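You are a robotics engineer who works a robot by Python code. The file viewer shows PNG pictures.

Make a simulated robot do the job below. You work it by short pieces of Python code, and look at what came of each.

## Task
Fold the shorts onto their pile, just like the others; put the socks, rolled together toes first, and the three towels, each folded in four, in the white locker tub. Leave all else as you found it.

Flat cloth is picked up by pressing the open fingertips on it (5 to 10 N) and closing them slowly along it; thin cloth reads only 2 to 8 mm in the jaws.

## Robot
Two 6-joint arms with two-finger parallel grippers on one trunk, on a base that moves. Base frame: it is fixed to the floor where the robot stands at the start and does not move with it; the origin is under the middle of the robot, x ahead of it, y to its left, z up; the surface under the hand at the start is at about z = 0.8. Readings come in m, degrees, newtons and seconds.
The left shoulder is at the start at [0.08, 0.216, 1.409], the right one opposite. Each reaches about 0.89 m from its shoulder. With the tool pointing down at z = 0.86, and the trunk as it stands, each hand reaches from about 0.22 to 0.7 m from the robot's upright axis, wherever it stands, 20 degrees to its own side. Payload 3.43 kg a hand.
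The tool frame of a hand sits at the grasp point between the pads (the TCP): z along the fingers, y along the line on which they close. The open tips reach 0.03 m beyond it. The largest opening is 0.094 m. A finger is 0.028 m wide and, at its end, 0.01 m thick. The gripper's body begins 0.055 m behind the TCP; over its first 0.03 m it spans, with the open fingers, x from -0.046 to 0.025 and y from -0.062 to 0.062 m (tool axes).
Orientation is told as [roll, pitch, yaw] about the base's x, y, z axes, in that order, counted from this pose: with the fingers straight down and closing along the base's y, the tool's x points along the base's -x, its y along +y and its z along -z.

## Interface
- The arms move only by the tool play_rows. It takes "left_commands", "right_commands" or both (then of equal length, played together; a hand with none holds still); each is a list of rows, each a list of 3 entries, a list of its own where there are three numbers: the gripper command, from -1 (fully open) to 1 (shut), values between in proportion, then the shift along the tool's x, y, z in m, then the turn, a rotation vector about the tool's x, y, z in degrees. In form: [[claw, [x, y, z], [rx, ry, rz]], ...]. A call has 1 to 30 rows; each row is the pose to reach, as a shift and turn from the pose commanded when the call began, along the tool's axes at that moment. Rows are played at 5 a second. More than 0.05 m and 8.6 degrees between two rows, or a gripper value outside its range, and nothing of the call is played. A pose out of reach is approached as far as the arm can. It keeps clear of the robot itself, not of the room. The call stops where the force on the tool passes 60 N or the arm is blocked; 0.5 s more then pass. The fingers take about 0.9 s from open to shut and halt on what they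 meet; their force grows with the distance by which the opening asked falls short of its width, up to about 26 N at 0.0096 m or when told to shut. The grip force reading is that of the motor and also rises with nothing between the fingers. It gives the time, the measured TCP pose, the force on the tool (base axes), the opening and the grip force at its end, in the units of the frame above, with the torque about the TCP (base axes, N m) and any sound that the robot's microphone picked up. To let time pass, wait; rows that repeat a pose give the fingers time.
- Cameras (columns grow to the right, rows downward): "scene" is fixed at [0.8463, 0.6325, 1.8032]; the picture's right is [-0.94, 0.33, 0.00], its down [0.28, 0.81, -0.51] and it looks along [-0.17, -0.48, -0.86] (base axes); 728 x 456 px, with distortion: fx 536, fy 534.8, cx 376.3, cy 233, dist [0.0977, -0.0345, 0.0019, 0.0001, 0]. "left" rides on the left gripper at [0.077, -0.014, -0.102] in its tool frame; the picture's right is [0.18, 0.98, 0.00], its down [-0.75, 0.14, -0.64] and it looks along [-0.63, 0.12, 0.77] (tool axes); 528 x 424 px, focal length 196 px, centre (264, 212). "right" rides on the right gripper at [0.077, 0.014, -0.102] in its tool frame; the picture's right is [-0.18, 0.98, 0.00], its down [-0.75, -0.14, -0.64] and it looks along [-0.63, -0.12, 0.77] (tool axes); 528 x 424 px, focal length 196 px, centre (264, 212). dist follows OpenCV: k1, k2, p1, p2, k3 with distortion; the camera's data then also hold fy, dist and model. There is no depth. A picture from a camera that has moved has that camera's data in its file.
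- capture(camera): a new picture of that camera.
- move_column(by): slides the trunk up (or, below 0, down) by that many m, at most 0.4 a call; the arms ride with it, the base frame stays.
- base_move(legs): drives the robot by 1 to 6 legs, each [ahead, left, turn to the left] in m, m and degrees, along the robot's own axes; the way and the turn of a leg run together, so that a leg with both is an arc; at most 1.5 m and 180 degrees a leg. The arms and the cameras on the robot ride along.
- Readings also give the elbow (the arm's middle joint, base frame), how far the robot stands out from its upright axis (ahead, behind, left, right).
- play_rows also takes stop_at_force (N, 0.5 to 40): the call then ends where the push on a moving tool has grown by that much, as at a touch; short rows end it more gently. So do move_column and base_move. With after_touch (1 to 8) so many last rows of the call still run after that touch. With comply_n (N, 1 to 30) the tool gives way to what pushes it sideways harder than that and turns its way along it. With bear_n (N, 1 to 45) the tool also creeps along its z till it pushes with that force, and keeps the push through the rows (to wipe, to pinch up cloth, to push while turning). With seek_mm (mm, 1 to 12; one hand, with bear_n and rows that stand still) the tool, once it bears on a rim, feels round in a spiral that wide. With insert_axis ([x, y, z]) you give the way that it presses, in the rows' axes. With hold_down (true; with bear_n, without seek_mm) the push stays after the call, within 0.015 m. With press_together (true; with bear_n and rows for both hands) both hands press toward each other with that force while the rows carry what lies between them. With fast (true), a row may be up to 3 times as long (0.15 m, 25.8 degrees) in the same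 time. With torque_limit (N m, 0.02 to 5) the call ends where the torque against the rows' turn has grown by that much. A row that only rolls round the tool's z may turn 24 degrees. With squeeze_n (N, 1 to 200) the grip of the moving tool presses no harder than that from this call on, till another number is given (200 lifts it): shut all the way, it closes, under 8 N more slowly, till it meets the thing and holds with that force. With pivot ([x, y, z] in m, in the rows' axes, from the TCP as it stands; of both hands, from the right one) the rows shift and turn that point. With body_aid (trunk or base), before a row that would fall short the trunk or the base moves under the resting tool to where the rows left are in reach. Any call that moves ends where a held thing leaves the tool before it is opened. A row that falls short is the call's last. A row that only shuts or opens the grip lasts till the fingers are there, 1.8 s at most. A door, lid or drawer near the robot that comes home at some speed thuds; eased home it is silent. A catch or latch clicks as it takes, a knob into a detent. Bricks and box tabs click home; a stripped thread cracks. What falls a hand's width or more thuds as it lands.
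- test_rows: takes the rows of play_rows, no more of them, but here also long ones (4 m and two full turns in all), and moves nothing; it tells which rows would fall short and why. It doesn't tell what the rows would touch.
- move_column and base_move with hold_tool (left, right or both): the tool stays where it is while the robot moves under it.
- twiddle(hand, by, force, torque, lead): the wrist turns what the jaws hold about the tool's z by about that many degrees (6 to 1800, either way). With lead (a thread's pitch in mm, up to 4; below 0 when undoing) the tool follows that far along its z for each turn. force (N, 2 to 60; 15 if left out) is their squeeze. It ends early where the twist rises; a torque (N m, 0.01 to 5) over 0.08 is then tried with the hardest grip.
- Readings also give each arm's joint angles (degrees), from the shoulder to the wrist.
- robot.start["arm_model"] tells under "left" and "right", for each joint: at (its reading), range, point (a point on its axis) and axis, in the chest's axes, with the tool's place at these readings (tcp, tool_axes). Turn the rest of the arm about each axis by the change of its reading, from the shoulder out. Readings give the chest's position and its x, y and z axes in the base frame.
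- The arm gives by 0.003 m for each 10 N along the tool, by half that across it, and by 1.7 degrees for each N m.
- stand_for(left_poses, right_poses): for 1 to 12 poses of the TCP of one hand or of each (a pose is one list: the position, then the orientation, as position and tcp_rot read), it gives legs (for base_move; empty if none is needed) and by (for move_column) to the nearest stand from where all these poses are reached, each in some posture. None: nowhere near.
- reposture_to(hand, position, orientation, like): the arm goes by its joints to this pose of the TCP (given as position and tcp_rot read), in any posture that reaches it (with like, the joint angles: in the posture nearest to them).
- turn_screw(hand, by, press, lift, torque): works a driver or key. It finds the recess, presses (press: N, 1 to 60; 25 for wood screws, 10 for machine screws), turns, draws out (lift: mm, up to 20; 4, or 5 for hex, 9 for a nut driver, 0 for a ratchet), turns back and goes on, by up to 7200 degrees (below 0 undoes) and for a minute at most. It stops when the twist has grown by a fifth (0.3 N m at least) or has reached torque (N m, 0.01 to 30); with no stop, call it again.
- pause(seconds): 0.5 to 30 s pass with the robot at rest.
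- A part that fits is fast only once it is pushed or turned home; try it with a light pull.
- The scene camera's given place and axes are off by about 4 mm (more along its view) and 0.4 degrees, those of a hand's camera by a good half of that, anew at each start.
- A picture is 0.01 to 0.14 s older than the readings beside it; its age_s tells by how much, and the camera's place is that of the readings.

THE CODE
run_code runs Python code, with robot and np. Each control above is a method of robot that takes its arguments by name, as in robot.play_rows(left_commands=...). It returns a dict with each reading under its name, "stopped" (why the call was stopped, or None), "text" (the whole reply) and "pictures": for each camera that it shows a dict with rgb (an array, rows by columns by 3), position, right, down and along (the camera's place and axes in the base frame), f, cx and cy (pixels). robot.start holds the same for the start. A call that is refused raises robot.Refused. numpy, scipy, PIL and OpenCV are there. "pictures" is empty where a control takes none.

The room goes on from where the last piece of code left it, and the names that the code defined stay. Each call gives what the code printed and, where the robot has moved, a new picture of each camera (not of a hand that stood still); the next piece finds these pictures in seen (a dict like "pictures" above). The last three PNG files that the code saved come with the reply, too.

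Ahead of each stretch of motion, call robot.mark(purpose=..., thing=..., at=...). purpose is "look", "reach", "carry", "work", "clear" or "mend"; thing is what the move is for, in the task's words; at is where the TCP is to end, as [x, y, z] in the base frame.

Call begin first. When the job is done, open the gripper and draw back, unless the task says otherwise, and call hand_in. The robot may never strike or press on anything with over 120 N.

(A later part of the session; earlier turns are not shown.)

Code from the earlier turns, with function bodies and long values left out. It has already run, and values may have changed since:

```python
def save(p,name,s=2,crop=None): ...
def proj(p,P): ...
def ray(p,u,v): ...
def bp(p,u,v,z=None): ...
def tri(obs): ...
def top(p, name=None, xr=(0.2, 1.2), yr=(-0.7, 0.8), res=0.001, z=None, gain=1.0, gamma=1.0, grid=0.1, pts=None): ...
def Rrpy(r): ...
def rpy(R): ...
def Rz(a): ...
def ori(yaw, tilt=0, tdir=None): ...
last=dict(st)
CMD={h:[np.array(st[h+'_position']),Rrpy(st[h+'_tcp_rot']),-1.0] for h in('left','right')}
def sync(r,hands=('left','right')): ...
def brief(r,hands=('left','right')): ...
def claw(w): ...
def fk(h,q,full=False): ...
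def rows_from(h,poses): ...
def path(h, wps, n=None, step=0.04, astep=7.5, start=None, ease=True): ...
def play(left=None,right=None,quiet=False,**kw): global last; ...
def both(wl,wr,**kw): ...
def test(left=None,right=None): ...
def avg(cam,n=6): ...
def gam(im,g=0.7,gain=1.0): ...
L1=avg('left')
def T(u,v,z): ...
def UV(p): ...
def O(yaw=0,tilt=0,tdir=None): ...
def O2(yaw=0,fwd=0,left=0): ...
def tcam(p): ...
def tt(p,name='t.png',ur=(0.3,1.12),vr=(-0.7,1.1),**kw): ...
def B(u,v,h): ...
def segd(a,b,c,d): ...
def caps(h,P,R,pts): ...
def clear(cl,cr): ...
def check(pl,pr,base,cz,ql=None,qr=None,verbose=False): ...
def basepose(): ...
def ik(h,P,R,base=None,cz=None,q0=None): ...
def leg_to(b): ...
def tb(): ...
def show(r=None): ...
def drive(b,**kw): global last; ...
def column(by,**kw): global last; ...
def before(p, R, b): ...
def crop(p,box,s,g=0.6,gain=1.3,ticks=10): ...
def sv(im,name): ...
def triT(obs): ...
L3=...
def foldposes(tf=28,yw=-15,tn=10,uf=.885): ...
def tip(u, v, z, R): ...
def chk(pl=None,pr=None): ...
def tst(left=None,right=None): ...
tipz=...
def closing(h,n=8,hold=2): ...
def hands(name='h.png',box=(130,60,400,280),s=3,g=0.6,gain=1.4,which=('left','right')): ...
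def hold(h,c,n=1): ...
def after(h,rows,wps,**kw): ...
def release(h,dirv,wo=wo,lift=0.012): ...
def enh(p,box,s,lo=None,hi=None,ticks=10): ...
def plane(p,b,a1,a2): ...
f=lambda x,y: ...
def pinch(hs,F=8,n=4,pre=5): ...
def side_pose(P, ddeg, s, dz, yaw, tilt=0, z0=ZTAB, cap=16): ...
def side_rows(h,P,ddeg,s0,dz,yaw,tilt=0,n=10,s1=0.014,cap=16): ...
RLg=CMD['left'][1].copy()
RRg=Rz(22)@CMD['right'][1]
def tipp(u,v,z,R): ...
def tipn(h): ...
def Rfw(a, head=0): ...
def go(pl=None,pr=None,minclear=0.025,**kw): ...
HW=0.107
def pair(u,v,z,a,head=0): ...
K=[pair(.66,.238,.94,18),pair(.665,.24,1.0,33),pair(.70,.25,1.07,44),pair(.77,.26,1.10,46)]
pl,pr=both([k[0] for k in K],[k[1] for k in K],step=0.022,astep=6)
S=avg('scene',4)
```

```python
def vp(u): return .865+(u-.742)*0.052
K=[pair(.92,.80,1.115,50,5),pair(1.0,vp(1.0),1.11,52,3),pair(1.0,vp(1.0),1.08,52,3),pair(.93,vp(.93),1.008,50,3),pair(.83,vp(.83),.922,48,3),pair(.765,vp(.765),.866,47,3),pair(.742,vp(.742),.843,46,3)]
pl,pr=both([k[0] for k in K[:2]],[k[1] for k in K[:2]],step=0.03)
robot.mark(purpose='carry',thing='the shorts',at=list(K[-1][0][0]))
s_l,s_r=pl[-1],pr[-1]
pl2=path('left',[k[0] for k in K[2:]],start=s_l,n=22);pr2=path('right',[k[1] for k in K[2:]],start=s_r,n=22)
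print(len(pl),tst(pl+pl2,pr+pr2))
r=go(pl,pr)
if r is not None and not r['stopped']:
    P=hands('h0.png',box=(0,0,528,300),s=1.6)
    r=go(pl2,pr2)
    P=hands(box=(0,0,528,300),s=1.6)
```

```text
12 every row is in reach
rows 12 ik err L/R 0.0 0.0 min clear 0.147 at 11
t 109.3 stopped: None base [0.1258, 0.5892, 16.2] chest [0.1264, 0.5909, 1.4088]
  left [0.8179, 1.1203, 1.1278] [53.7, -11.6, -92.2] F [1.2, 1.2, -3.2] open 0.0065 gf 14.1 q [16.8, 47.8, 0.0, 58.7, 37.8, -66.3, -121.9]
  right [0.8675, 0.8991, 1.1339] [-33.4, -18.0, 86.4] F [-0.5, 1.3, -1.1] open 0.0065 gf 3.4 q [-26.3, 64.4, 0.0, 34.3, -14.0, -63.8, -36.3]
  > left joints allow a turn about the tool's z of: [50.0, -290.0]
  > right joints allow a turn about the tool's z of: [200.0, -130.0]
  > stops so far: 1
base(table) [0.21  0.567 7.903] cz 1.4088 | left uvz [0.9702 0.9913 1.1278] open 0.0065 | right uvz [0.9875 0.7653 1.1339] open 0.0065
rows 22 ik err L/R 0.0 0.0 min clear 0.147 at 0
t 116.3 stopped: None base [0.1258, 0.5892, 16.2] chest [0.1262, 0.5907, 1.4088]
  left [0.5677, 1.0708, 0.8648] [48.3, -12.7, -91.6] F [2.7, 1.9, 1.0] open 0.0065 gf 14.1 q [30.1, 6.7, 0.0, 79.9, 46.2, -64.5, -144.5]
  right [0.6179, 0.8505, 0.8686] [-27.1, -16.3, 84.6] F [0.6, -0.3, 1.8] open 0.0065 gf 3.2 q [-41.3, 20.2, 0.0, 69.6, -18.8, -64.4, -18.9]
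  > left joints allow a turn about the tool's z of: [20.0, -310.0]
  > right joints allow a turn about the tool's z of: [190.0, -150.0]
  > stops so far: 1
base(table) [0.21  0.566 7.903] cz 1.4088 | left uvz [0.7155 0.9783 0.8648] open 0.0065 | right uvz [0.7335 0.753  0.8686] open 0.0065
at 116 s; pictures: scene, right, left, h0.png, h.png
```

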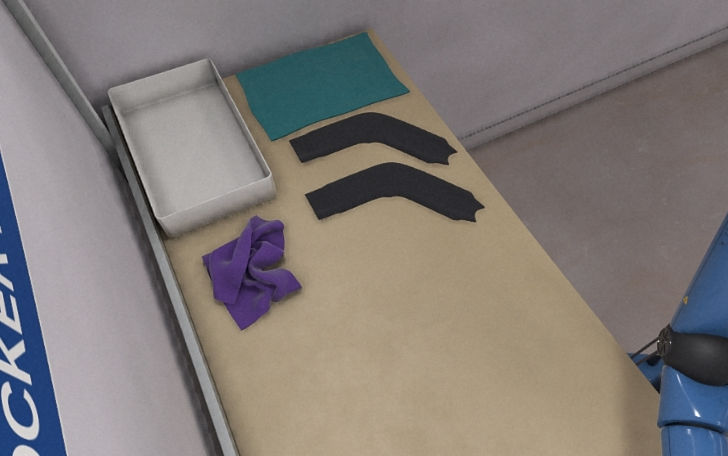

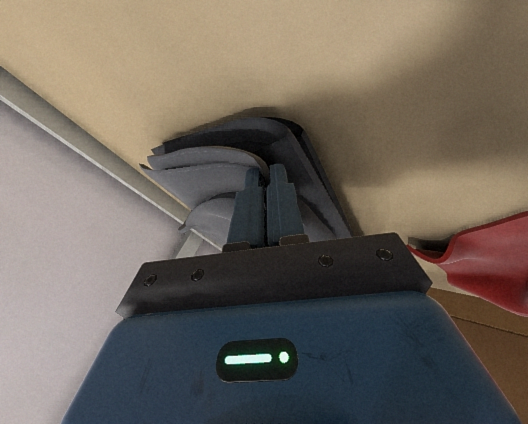

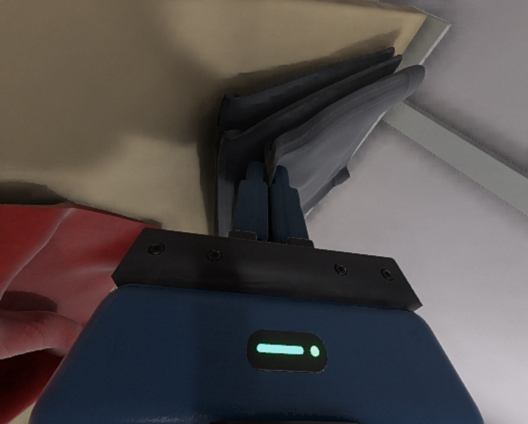

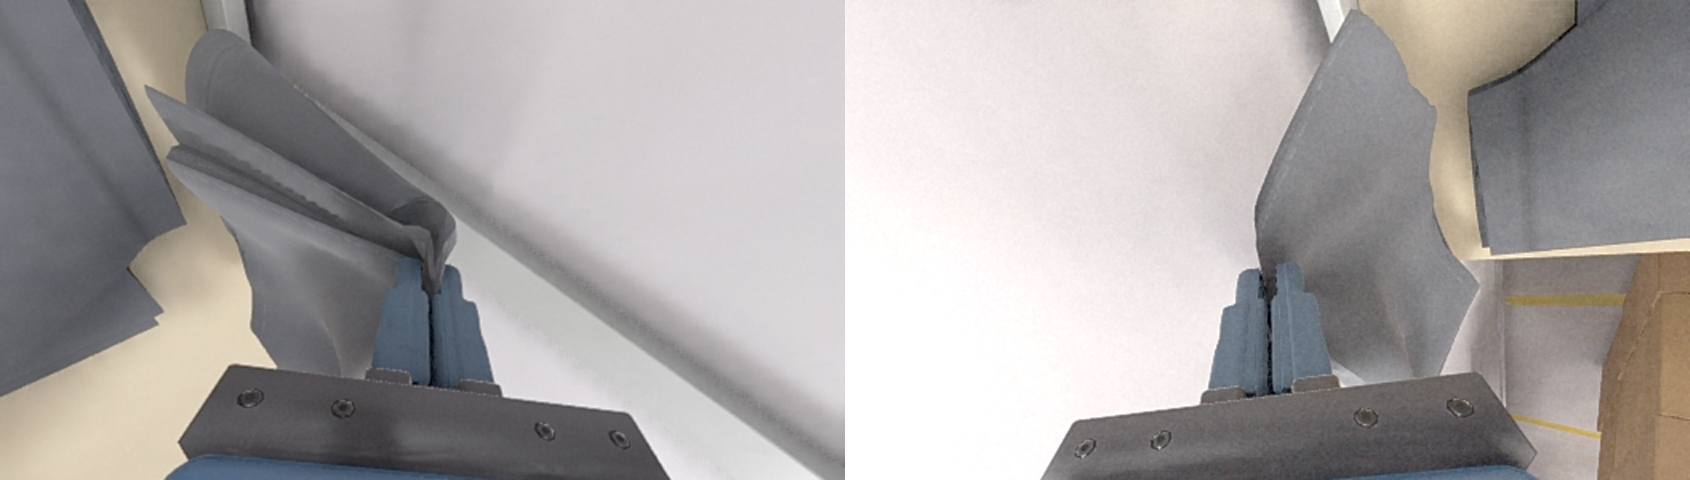

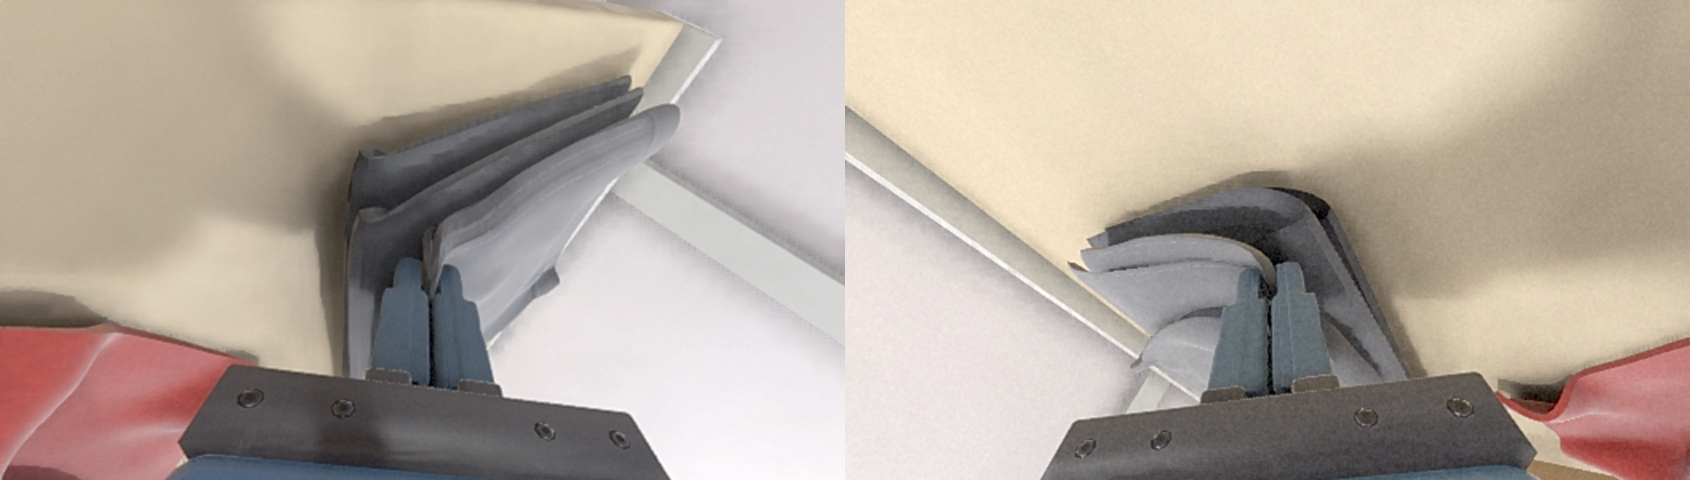

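```python
def rel_rows(h,wopen=0.032,back=0.045):
    p,R,c=CMD[h];y=R[:,1]*np.sign(R[2,1]);z=R[:,2];c=claw(wopen)
    rows=[(p+y*(wopen-.007)/2*f,R,c) for f in(.15,.5,.9,1)]
    p1=rows[-1][0]
    rows+=[(p1-z*back*f,R,c) for f in(.15,.4,.7,1)]
    return rows
rl=rel_rows('left');rr=rel_rows('right')
pl=after('left',rl,[(rl[-1][0]+T(-.01,-.01,.05),rl[-1][1]),(T(.70,.92,1.02),O(-35,22,-10),claw(.06))])
pr=after('right',rr,[(rr[-1][0]+T(-.01,-.02,.05),rr[-1][1]),(T(.72,.60,1.0),O(50,22,30),claw(.06))])
robot.mark(purpose='clear',thing='the shorts',at=list(pl[-1][0]))
r=go(pl,pr)
L5=avg('left',5);R5=avg('right',5)
sv(np.hstack([enh(L5,(0,0,528,260),2,20,150,20),]),'a.png');sv(enh(R5,(0,0,528,260),2,20,150,20),'b.png')
a=tt(L5,None,ur=(.6,1.08),vr=(.62,1.1),res=0.0006,grid=0.05,z=0.835,gain=2.0,gamma=1.2);b=tt(R5,None,ur=(.6,1.08),vr=(.62,1.1),res=0.0006,grid=0.05,z=0.835,gain=2.0,gamma=1.2)
sv(np.hstack([a,b]),'c.png')
```

```text
rows 19 ik err L/R 0.0 0.0 min clear 0.148 at 0
t 120.6 stopped: None base [0.1258, 0.5892, 16.2] chest [0.1264, 0.591, 1.4088]
  left [0.5605, 1.0095, 1.0203] [9.9, -19.7, -28.6] F [1.3, 1.6, 0.9] open 0.0605 gf 0.1 q [13.1, 11.4, 0.0, 113.2, 11.3, -105.1, -51.3]
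  right [0.627, 0.6967, 1.0001] [-7.8, -20.7, 59.5] F [0.1, 0.6, 0.1] open 0.0602 gf 0.1 q [-22.5, 9.7, 0.0, 111.4, -0.1, -99.1, -19.5]
  > left joints allow a turn about the tool's z of: [120.0, -220.0]
  > right joints allow a turn about the tool's z of: [190.0, -150.0]
  > stops so far: 1
base(table) [0.21  0.567 7.903] cz 1.4088 | left uvz [0.6996 0.9186 1.0203] open 0.0605 | right uvz [0.7205 0.5995 1.0001] open 0.0602
at 121 s; pictures: scene, right, left, a.png, b.png, c.png
```

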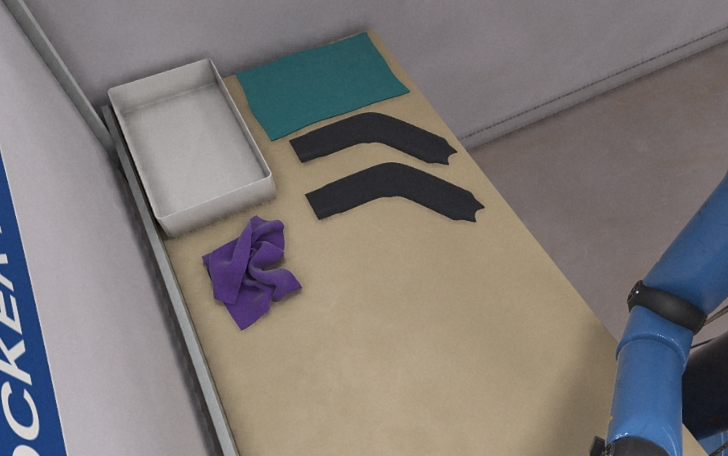

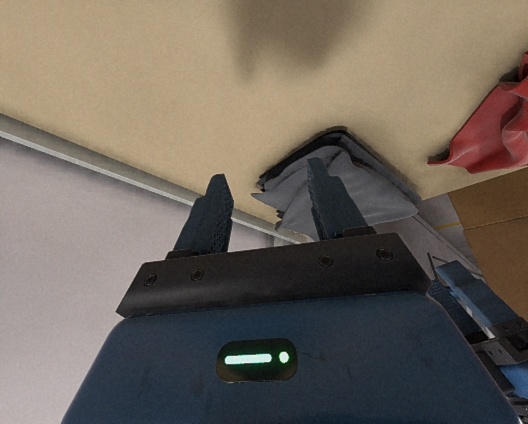

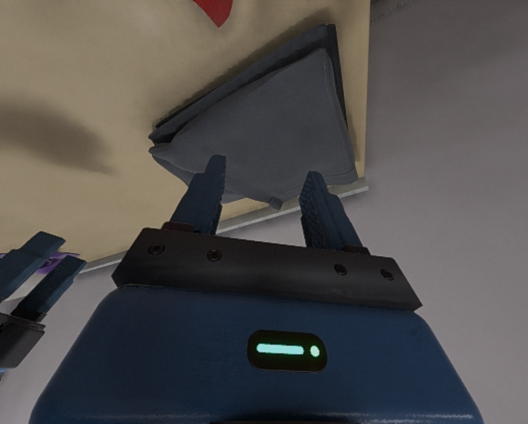

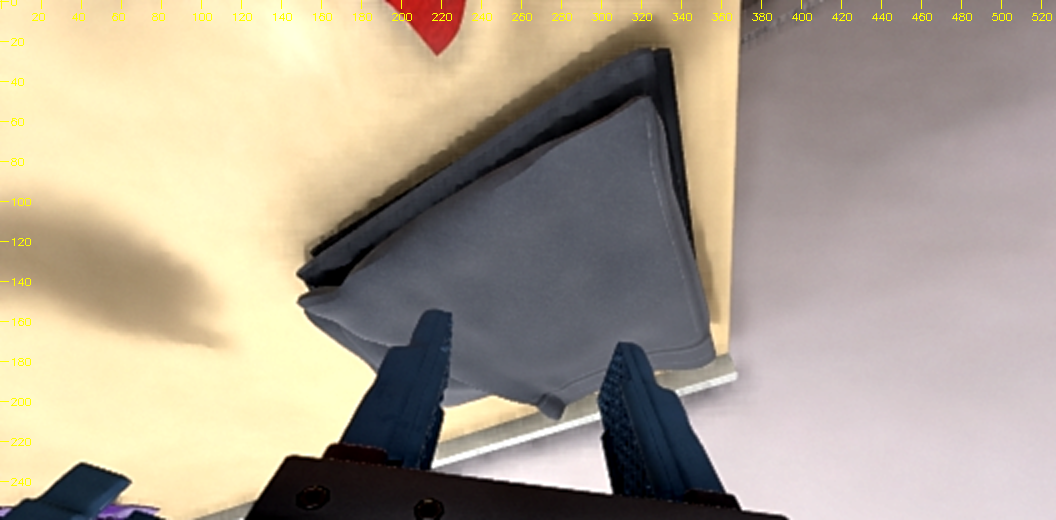

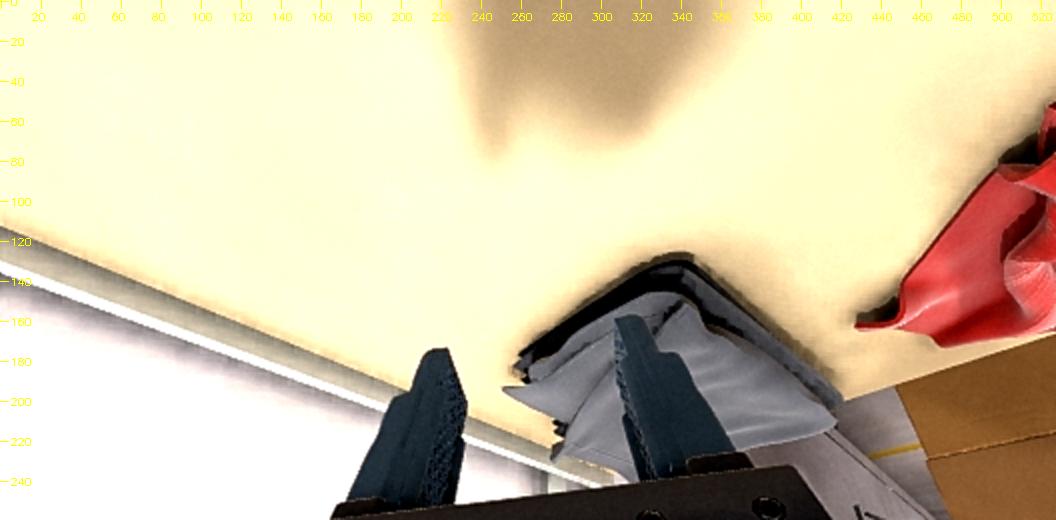

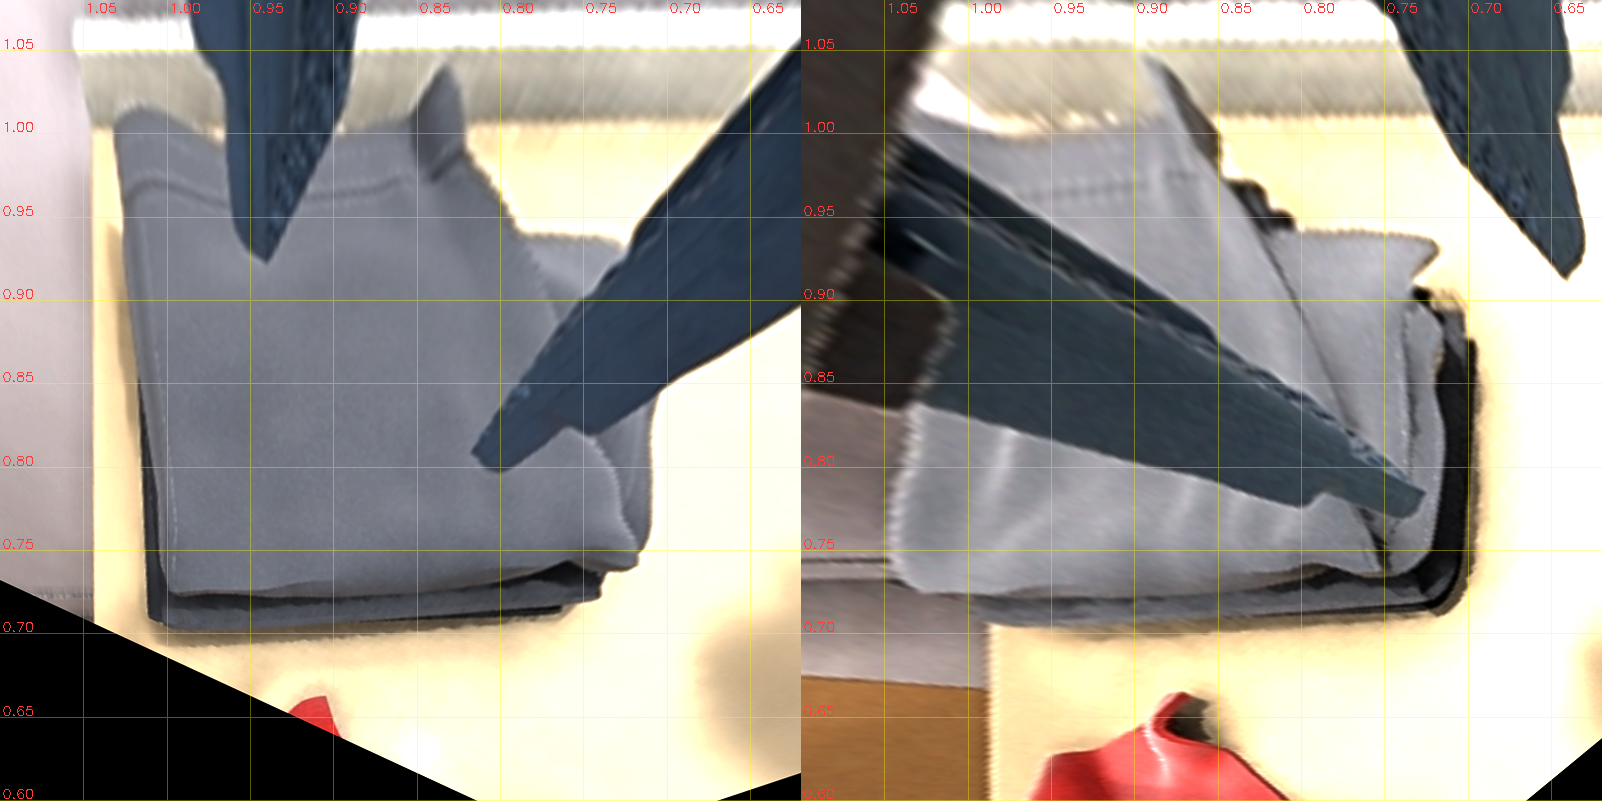

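```python
print('curl',triT([(L5,278,208),(R5,275.5,229)]),'nearL',triT([(L5,323,48),(R5,417,210)]),'nearR',triT([(L5,149,150),(R5,343,151)]))
pl,pr=both([(T(.53,.93,.99),O(5,17))],[(T(.56,.70,.985),O(72,19,55))])
robot.mark(purpose='reach',thing='the red towel',at=list(pl[-1][0]))
r=go(pl,pr)
L6=avg('left',5);R6=avg('right',5)
sv(crop(L6,(60,0,460,240),4,0.8,1.4,20),'a.png');sv(crop(R6,(100,20,460,250),4,0.8,1.4,20),'b.png')
```

```text
curl (array([0.9943, 0.845 , 0.8574]), [0.0007, 0.0007]) nearL (array([0.7197, 0.9952, 0.8487]), [0.0012, 0.0012]) nearR (array([0.7298, 0.7369, 0.8522]), [0.0006, 0.0006])
rows 6 ik err L/R 0.0 0.0 min clear 0.14 at 5
t 122.7 stopped: None base [0.1258, 0.5892, 16.2] chest [0.1257, 0.5909, 1.4088]
  left [0.3906, 0.9953, 0.991] [0.2, -17.2, 13.1] F [0.6, 0.5, -1.2] open 0.0605 gf 0.0 q [24.2, -12.0, 0.0, 134.7, 7.9, -107.0, -23.8]
  right [0.4539, 0.7721, 0.985] [-5.8, -18.0, 81.0] F [0.2, -0.1, 1.2] open 0.0602 gf 0.0 q [-46.2, 2.8, 0.0, 117.9, 0.2, -101.8, -17.7]
  > left joints allow a turn about the tool's z of: [140.0, -190.0]
  > right joints allow a turn about the tool's z of: [190.0, -150.0]
  > stops so far: 1
base(table) [0.209 0.567 7.903] cz 1.4088 | left uvz [0.5294 0.929  0.991 ] open 0.0605 | right uvz [0.56  0.699 0.985] open 0.0602
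at 123 s; pictures: scene, right, left, a.png, b.png
```

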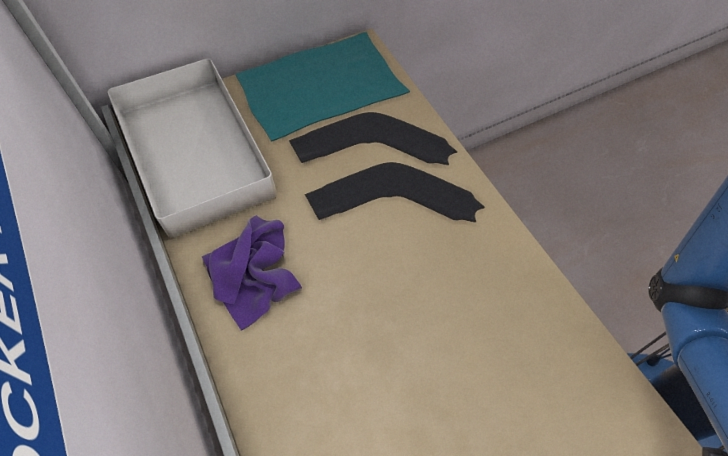

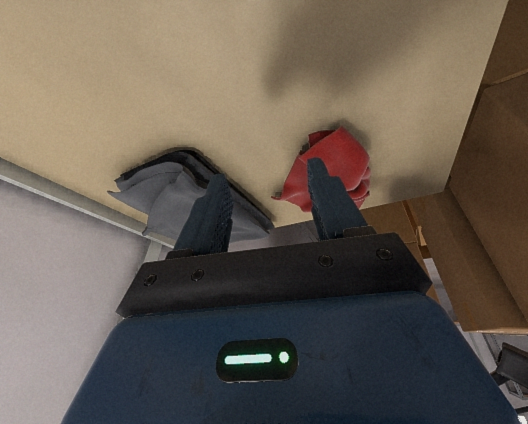

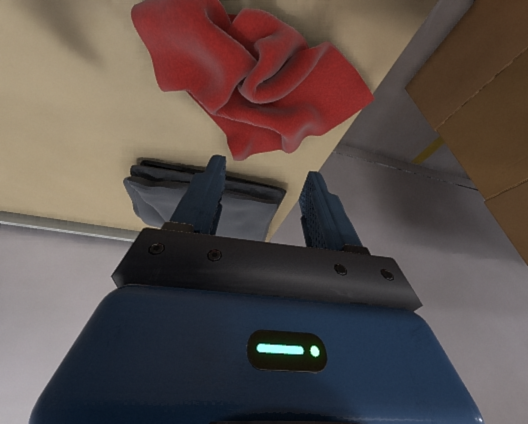

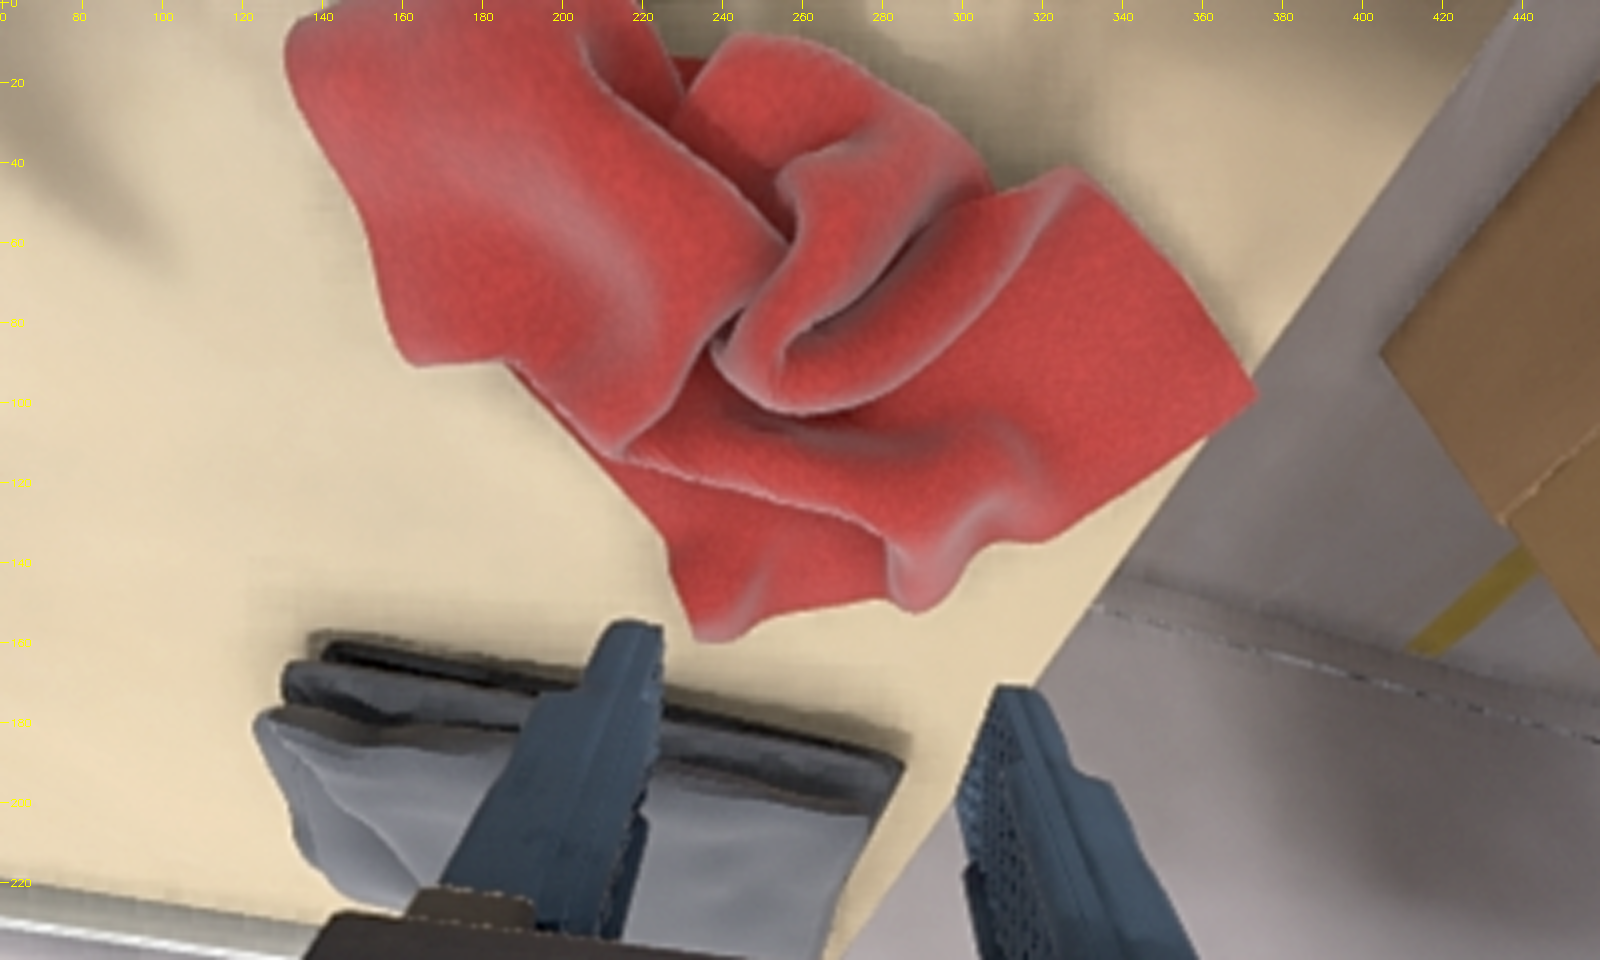

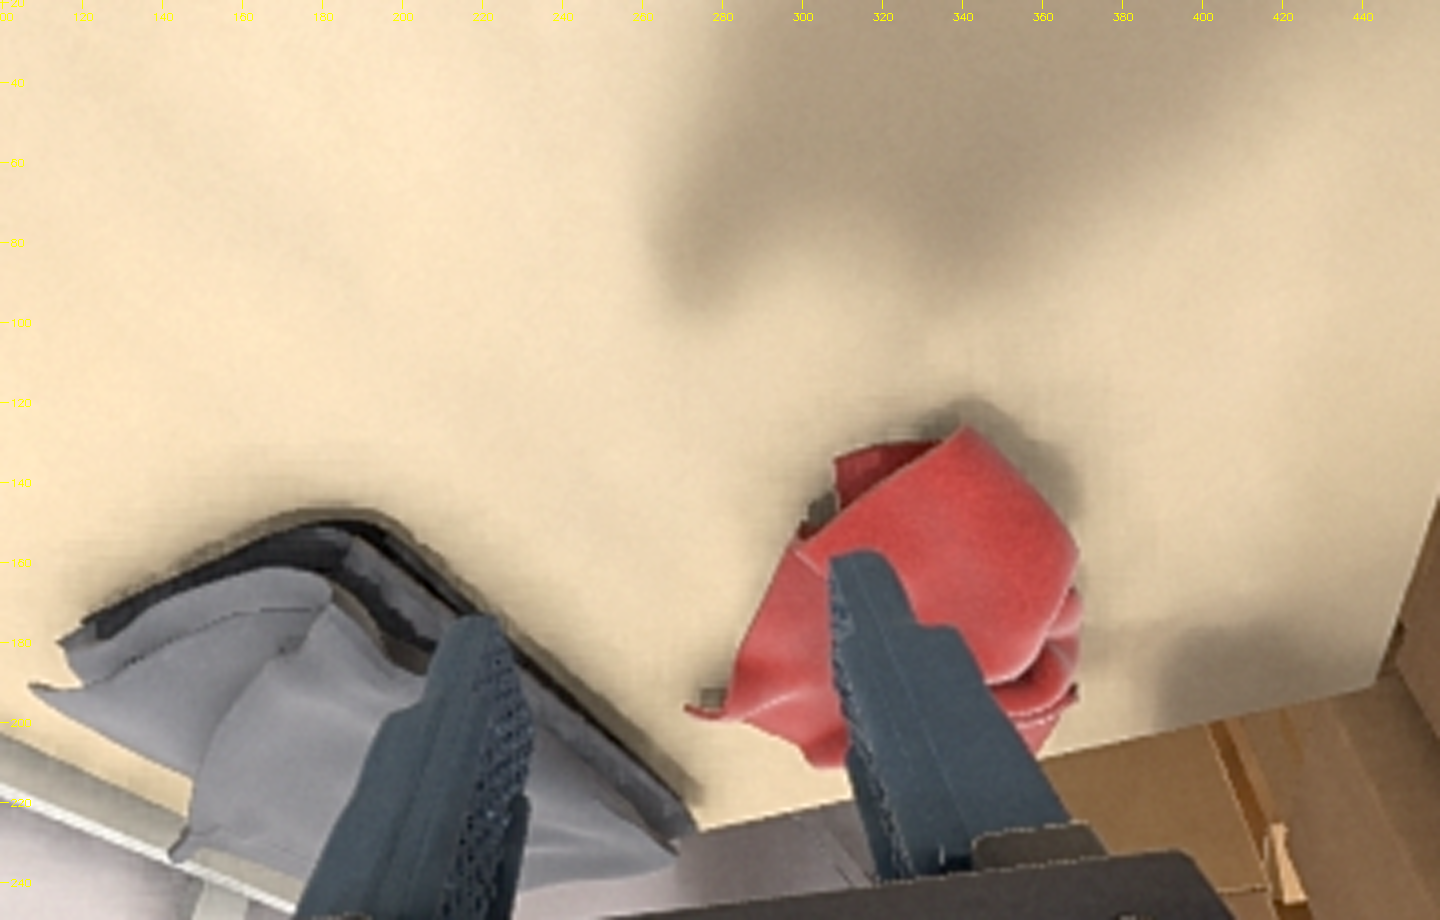

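```python
print('c2',triT([(L6,234,159),(R6,270.5,196.5),(R5,428,162),(L5,218,27)]))
print('c1',triT([(L6,373,98),(L1,455,183)]),UV(bp(L6,373,98,.805)))
print('c3',triT([(R6,308,134),(L1,393.5,135)]))
print('tipA',triT([(L6,161,90),(R6,298,155)]),'tipB',triT([(L6,131,10),(R6,341,126)]))
sv(crop(L3,(0,110,190,260),7,0.7,1.6,20),'a.png')
sv(crop(L1,(355,110,475,200),10,0.8,1.3,10),'b.png')
a=tt(L6,None,ur=(.42,.7),vr=(.76,1.08),res=0.0004,grid=0.05,z=0.82,gain=1.3,gamma=.9);b=tt(L1,None,ur=(.42,.7),vr=(.76,1.08),res=0.0004,grid=0.05,z=0.82,gain=1.3,gamma=.9)
sv(np.hstack([a,b]),'c.png')
```

```text
c2 (array([0.6665, 0.902 , 0.8132]), [0.0011, 0.0005, 0.0007, 0.002])
c1 (array([0.5172, 1.0539, 0.8112]), [0.0003, 0.0003]) [0.51965661 1.05770677 0.805     ]
c3 (array([0.5497, 0.7993, 0.802 ]), [0.0, 0.0])
tipA (array([0.5707, 0.8071, 0.8297]), [0.0011, 0.0011]) tipB (array([0.5065, 0.7903, 0.8256]), [0.0024, 0.0024])
at 123 s; pictures: a.png, b.png, c.png
```

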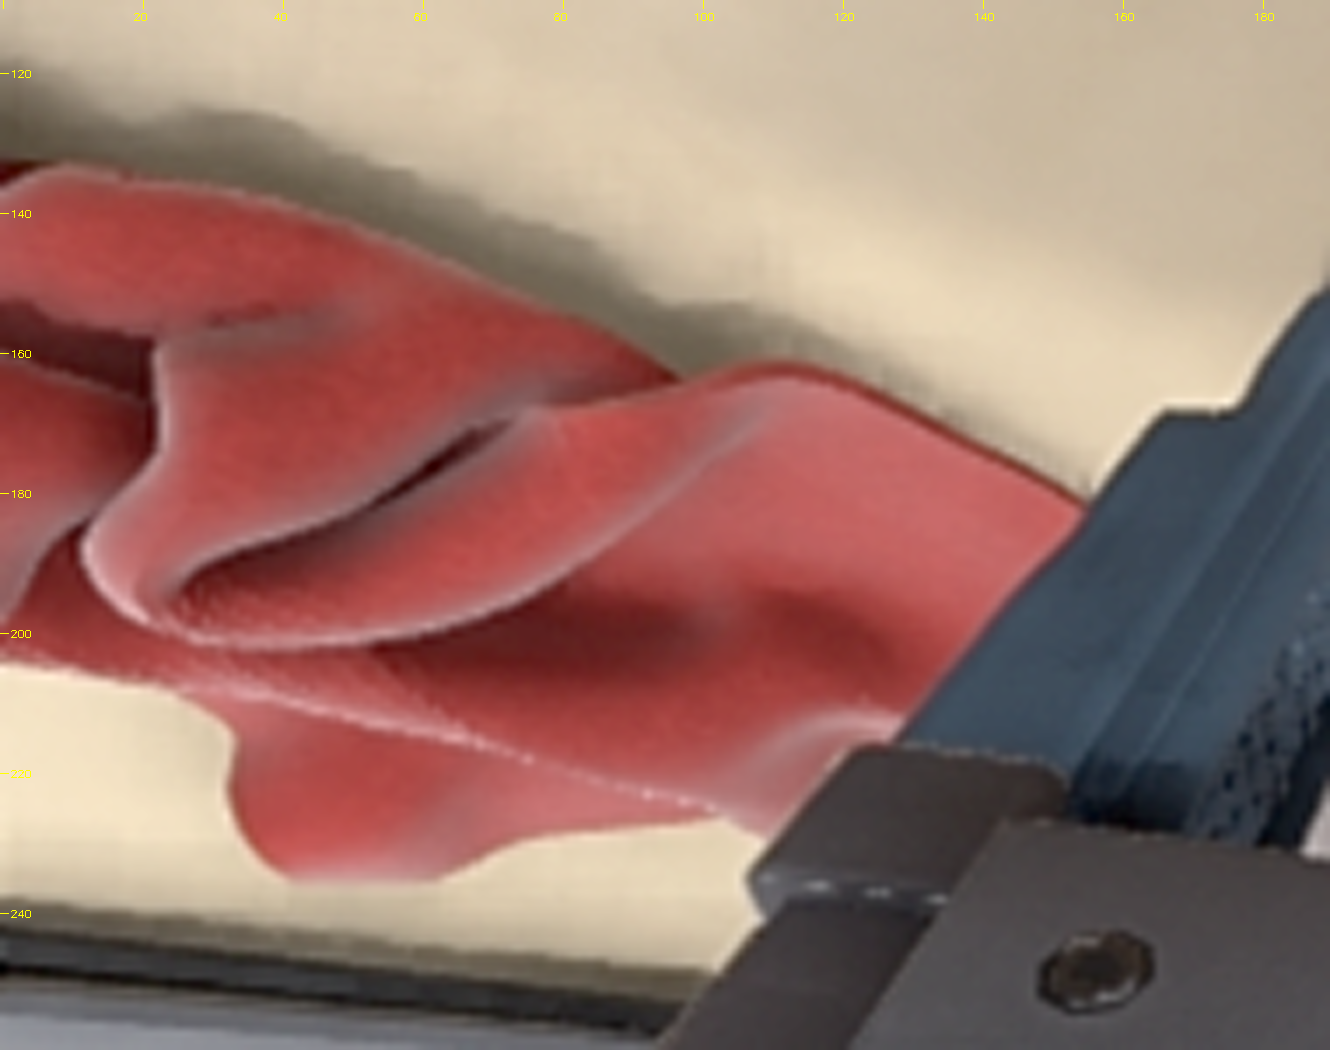

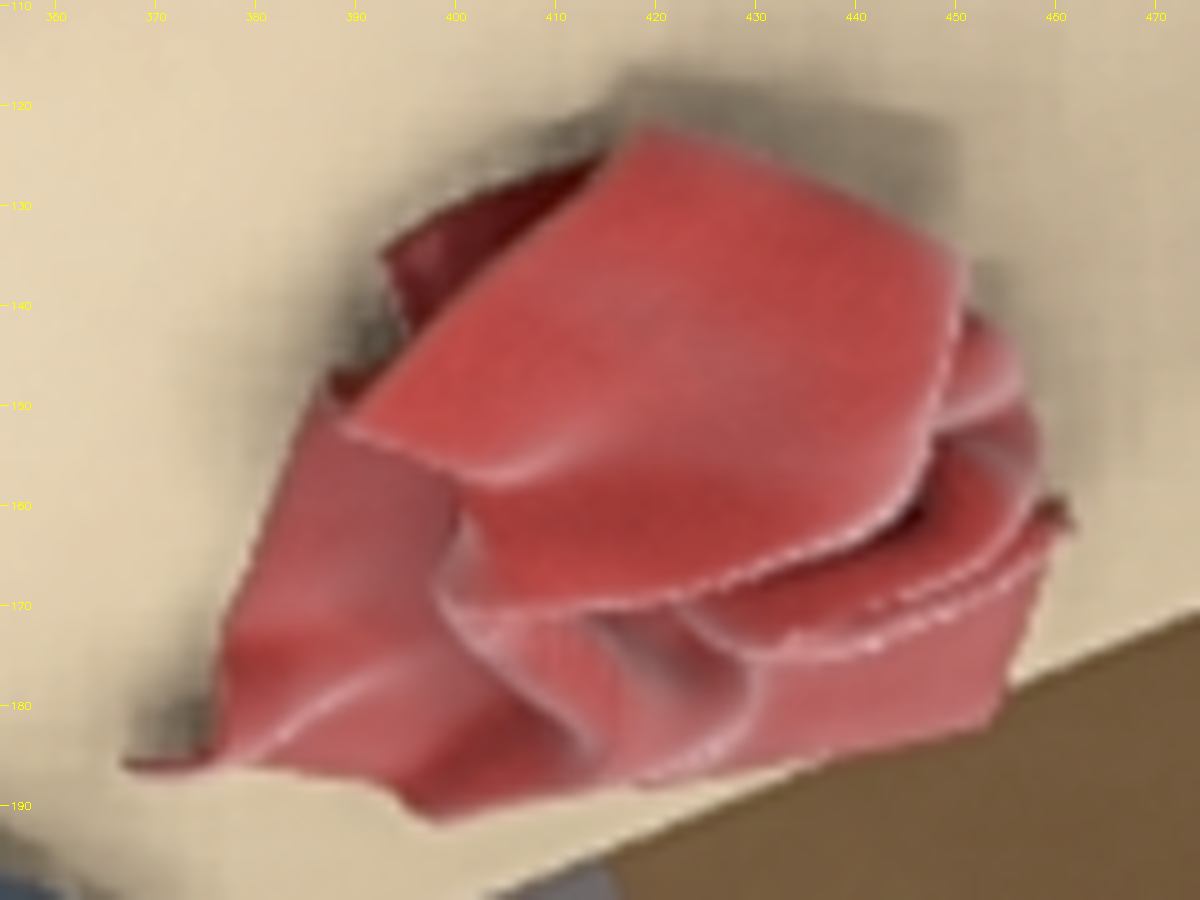

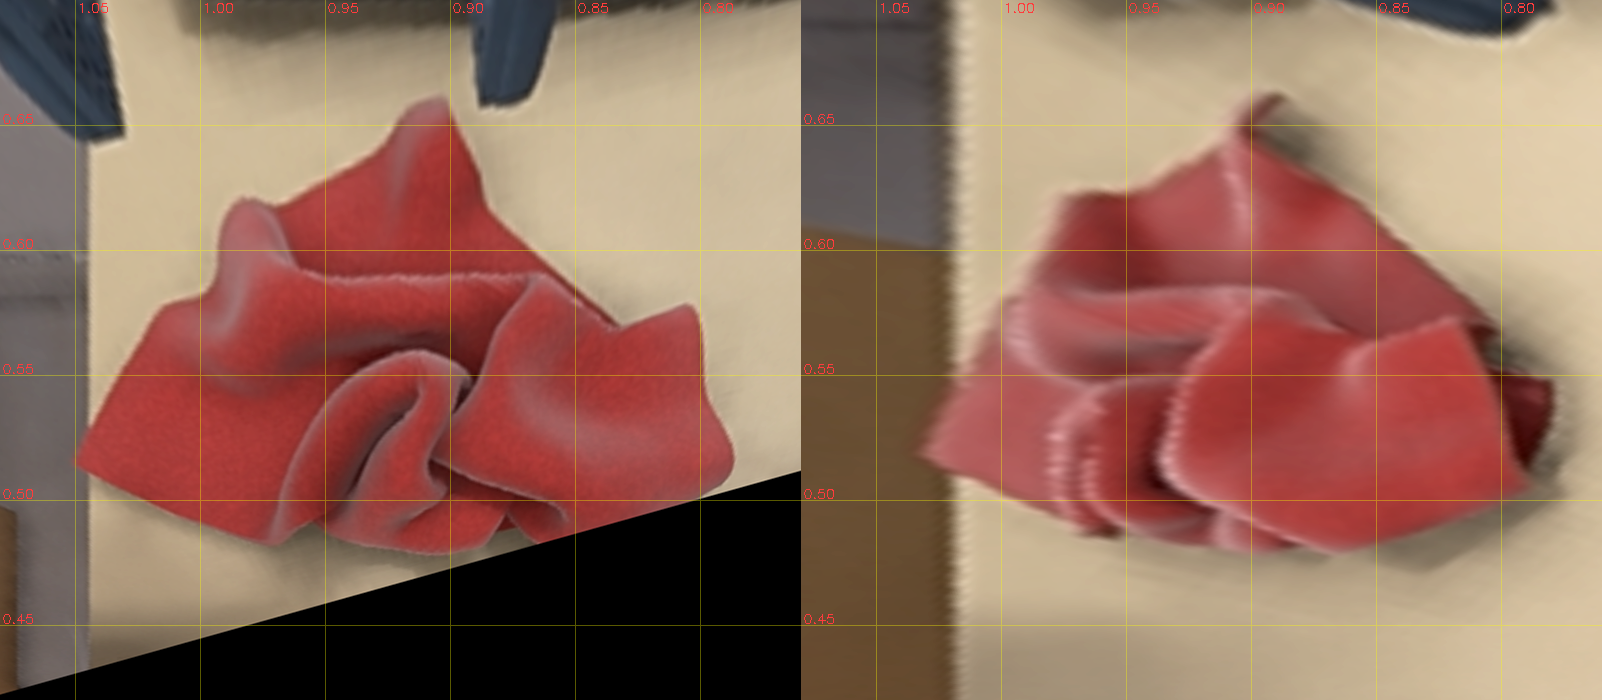

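```python
Rc1=O(-73,0);Rc2=O(-12,0)
pc1=tip(.5255,1.027,.805,Rc1);pc2=tip(.640,.908,.805,Rc2)
for bb in[(.20,.56,22),(.20,.56,28),(.21,.565,25)]:
    print(bb,check([(pc1,Rc1)],[(pc2,Rc2)],B(*bb),1.4088,verbose=True))
print('carton top edge',triT([(R6,483,86),(L6,405,88)]))
sv(crop(R6,(400,0,528,340),3,0.6,1.4,20),'a.png')
```

```text
0.0 10.0 0.026 [  13.5    8.3    0.    85.5    0.   -93.8 -108.5] [-39.2  51.9   0.   12.5   0.  -62.6  73.2] elbows [0.27 0.84 1.06] [0.5  0.66 1.21]
(0.2, 0.56, 22) [(0.0, 10.0, np.float64(0.026))]
0.0 0.0 0.026 [   5.9   11.8    0.    81.     0.   -92.7 -106.9] [-33.8  43.8   0.   28.2   0.  -72.   73.8] elbows [0.26 0.85 1.06] [0.5  0.65 1.17]
(0.2, 0.56, 28) [(0.0, 0.0, np.float64(0.026))]
0.0 0.0 0.026 [   9.9    8.2    0.    85.7    0.   -93.9 -107.9] [-37.2  45.3   0.   25.3   0.  -70.6  74.2] elbows [0.26 0.84 1.06] [0.51 0.65 1.18]
(0.21, 0.565, 25) [(0.0, 0.0, np.float64(0.026))]
carton top edge (array([0.4208, 0.8451, 0.9545]), [0.1142, 0.1142])
at 123 s; pictures: a.png
```

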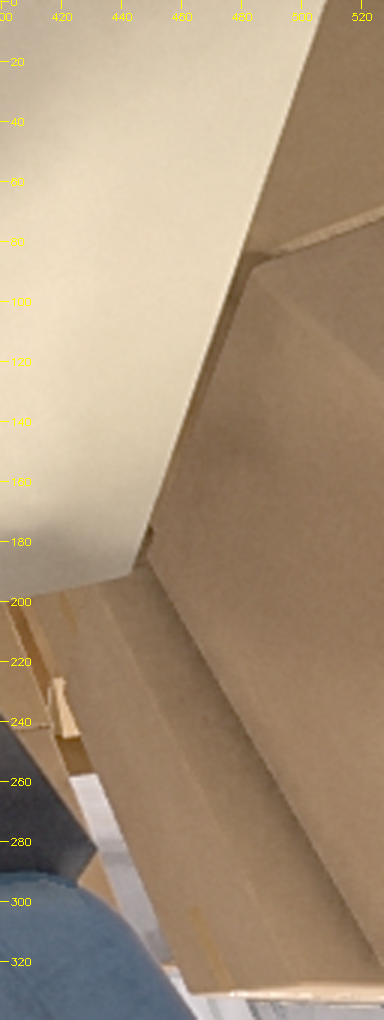

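```python
def hitu(p,u_,v_,U):
    q=tcam(p);d=ray(q,u_,v_);return (q['position']+d*(U-q['position'][0])/d[0]).round(3)
for uv in[(483,86),(528,127),(449,187),(528,322),(528,331),(463,331)]: print(uv,hitu(R6,*uv,.283))
print(UV(R6['position']))
# vertical edge seen from two places
print([ (hitu(R6,*uv,U)) for U in (.25,.27,.3) for uv in[(483,86),(528,127)]])
```

```text
(483, 86) [0.283 0.925 0.694]
(528, 127) [0.283 0.922 0.806]
(449, 187) [0.283 1.211 0.702]
(528, 322) [0.283 1.204 1.023]
(528, 331) [0.283 1.222 1.037]
(463, 331) [0.283 1.671 1.028]
[0.5061155  0.60614896 1.056     ]
[array([0.25 , 0.972, 0.641]), array([0.25 , 0.969, 0.769]), array([0.27 , 0.943, 0.673]), array([0.27 , 0.94 , 0.791]), array([0.3  , 0.9  , 0.722]), array([0.3  , 0.898, 0.825])]
at 123 s; pictures: none, as the robot has not moved
```

```python
def carton_clear(pts):
    out=[]
    for a,b,r in[(pts[1],pts[3],.06),(pts[3],pts[5],.05)]:
        for s in np.linspace(0,1,15):
            p=UV(a+(b-a)*s);d=np.array([max(p[0]-.29,0),max(.92-p[1],0),max(p[2]-1.04,0)]);out.append(np.linalg.norm(d)-r)
    return round(min(out),3)
def tst_at(b,left=None,right=None):
    f=lambda L:None if L is None else [(*before(x[0],x[1],b),-0.2) for x in L]
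    return tst(f(left),f(right))
for bb,yw,tl in[((.22,.53,24),20,12),((.22,.52,26),15,12),((.22,.52,30),5,10),((.22,.50,30),15,15)]:
    Rc2=O(yw,tl);pc2=tip(.640,.909,.803,Rc2);b=B(*bb)
    ql,el,pts=ik('left',pc1,Rc1,b);qr,er,_=ik('right',pc2,Rc2,b)
    print(bb,yw,tl,carton_clear(pts),qr,check([(pc1,Rc1)],[(pc2,Rc2)],b,1.4088),tst_at(b,[(pc1,Rc1)],[(pc2,Rc2)])[:150])
```

```text
(0.22, 0.53, 24) 20 12 0.02 [-43.9  45.3   0.   24.4 -10.1 -62.   52.1] [(0.0, 0.0, np.float64(0.041))] every row is in reach
(0.22, 0.52, 26) 15 12 0.023 [-42.9  51.1   0.   12.5 -11.6 -56.9  59.6] [(0.0, 0.5, np.float64(0.037))] every row is in reach
(0.22, 0.52, 30) 5 10 0.019 [-39.2  45.6   0.   24.   -9.9 -65.6  68. ] [(0.0, 0.0, np.float64(0.032))] every row is in reach
(0.22, 0.5, 30) 15 15 0.028 [-41.2  48.6   0.   17.1 -14.7 -58.1  63.1] [(0.0, 0.0, np.float64(0.033))] every row is in reach
at 123 s; pictures: scene
```

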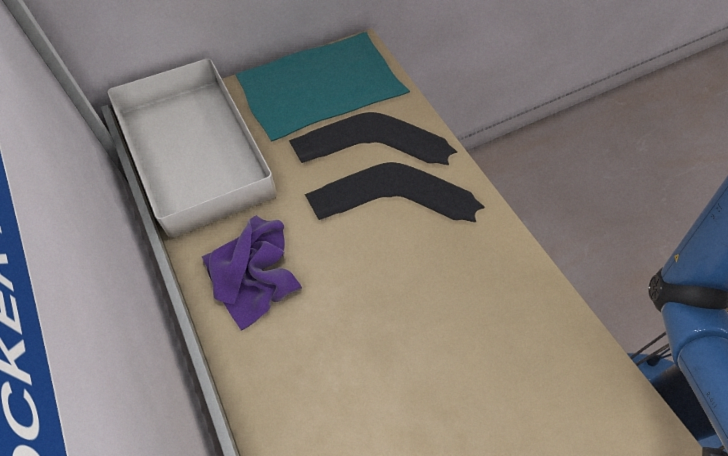

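```python
ql,el,pts=ik('left',pc1,Rc1);print(ql,el,carton_clear(pts))
for yw,tl in[(45,25),(48,30),(48,36),(55,28),(60,30),(70,28),(40,38)]:
    Rc2=O(yw,tl);pc2=tip(.640,.909,.803,Rc2)
    qr,er,_=ik('right',pc2,Rc2)
    print(yw,tl,qr,check([(pc1,Rc1)],[(pc2,Rc2)],basepose(),1.4088),tst([(pc1,Rc1,0)],[(pc2,Rc2,0)])[:120])
```

```text
[ 3.350e+01 -1.000e-01  0.000e+00  9.560e+01 -0.000e+00 -9.550e+01
 -1.144e+02] 0.0 0.026
45 25 [-54.1  35.    0.   41.2  -9.  -52.4  21. ] [(0.0, 0.0, np.float64(0.06))] every row is in reach
48 30 [-54.1  30.5   0.   47.4  -9.2 -49.   18.2] [(0.0, 0.0, np.float64(0.065))] every row is in reach
48 36 [-54.7  26.5   0.   51.7 -12.3 -43.8  20.8] [(0.0, 0.0, np.float64(0.069))] every row is in reach
55 28 [-52.4  31.4   0.   46.5  -3.3 -50.1   6.8] [(0.0, 0.0, np.float64(0.069))] every row is in reach
60 30 [-51.4  29.7   0.   48.7   0.5 -48.4  -1. ] [(0.0, 0.0, np.float64(0.075))] every row is in reach
70 28 [-49.3  31.9   0.   45.6   7.8 -50.4 -16.3] [(0.0, 0.0, np.float64(0.08))] every row is in reach
40 38 [-57.   27.    0.   50.  -22.  -43.9  36.4] [(0.0, 0.0, np.float64(0.062))] every row is in reach
at 123 s; pictures: scene
```

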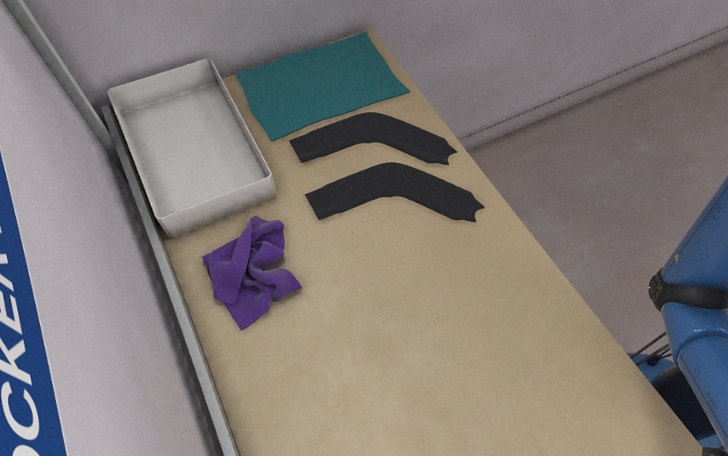

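```python
Rc1=O(-73,0);Rc2=O(42,25)
pc1=tip(.5255,1.027,.807,Rc1);pc2=tip(.644,.911,.807,Rc2)
pl,pr=both([(pc1+[0,0,.06],O(-62,2),claw(.042)),(pc1,Rc1)],[(pc2+T(-.012,-.012,.06),O(46,25),claw(.04)),(pc2,Rc2)],step=0.025)
print([carton_clear(ik('left',p,R)[2]) for p,R,c in pl])
robot.mark(purpose='reach',thing='the red towel',at=list(pc1))
r=go(pl,pr)
if r:
    play(hold('left',CMD['left'][2],6),hold('right',CMD['right'][2],6),bear_n=7);print(tipz('left'),tipz('right'))
    hands(g=0.8,gain=1.3);
```

```text
[np.float64(0.057), np.float64(0.051), np.float64(0.045), np.float64(0.039), np.float64(0.034), np.float64(0.03), np.float64(0.027), np.float64(0.026), np.float64(0.025), np.float64(0.026), np.float64(0.026), np.float64(0.026), np.float64(0.026)]
rows 13 ik err L/R 0.0 0.0 min clear 0.059 at 12
t 125.9 stopped: None base [0.1258, 0.5892, 16.2] chest [0.1259, 0.5908, 1.4088]
  left [0.3729, 1.0906, 0.8375] [-0.2, 0.2, -64.8] F [0.5, 0.2, 1.6] open 0.0425 gf 0.1 q [33.3, -0.2, 0.0, 96.2, -0.3, -96.1, -114.3]
  right [0.4994, 0.9839, 0.8401] [0.0, -25.0, 50.3] F [-0.3, 0.7, 0.6] open 0.0401 gf 0.1 q [-54.3, 36.0, 0.0, 40.3, -10.6, -53.1, 24.9]
  > left joints allow a turn about the tool's z of: [50.0, -280.0]
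  > right joints allow a turn about the tool's z of: [140.0, -190.0]
  > stops so far: 1
base(table) [0.209 0.567 7.903] cz 1.4088 | left uvz [0.5255 1.0258 0.8375] open 0.0425 | right uvz [0.6354 0.9021 0.8401] open 0.0401
t 127.3 stopped: None base [0.1258, 0.5892, 16.2] chest [0.125, 0.5899, 1.4089]
  left [0.3729, 1.0906, 0.8339] [0.0, 0.3, -64.8] F [0.3, 0.3, 5.0] open 0.0423 gf 0.0 q [33.3, -0.1, 0.0, 95.4, -0.2, -95.2, -114.3]
  right [0.5014, 0.9859, 0.8352] [0.2, -25.0, 50.2] F [-1.6, -0.5, 4.6] open 0.0403 gf 0.2 q [-54.1, 37.8, 0.0, 36.0, -10.5, -50.6, 25.0]
  > left joints allow a turn about the tool's z of: [50.0, -280.0]
  > right joints allow a turn about the tool's z of: [140.0, -190.0]
  > stops so far: 1
[0.5255 1.026  0.8038] [0.647  0.9123 0.8029]
at 127 s; pictures: scene, right, left, h.png
```

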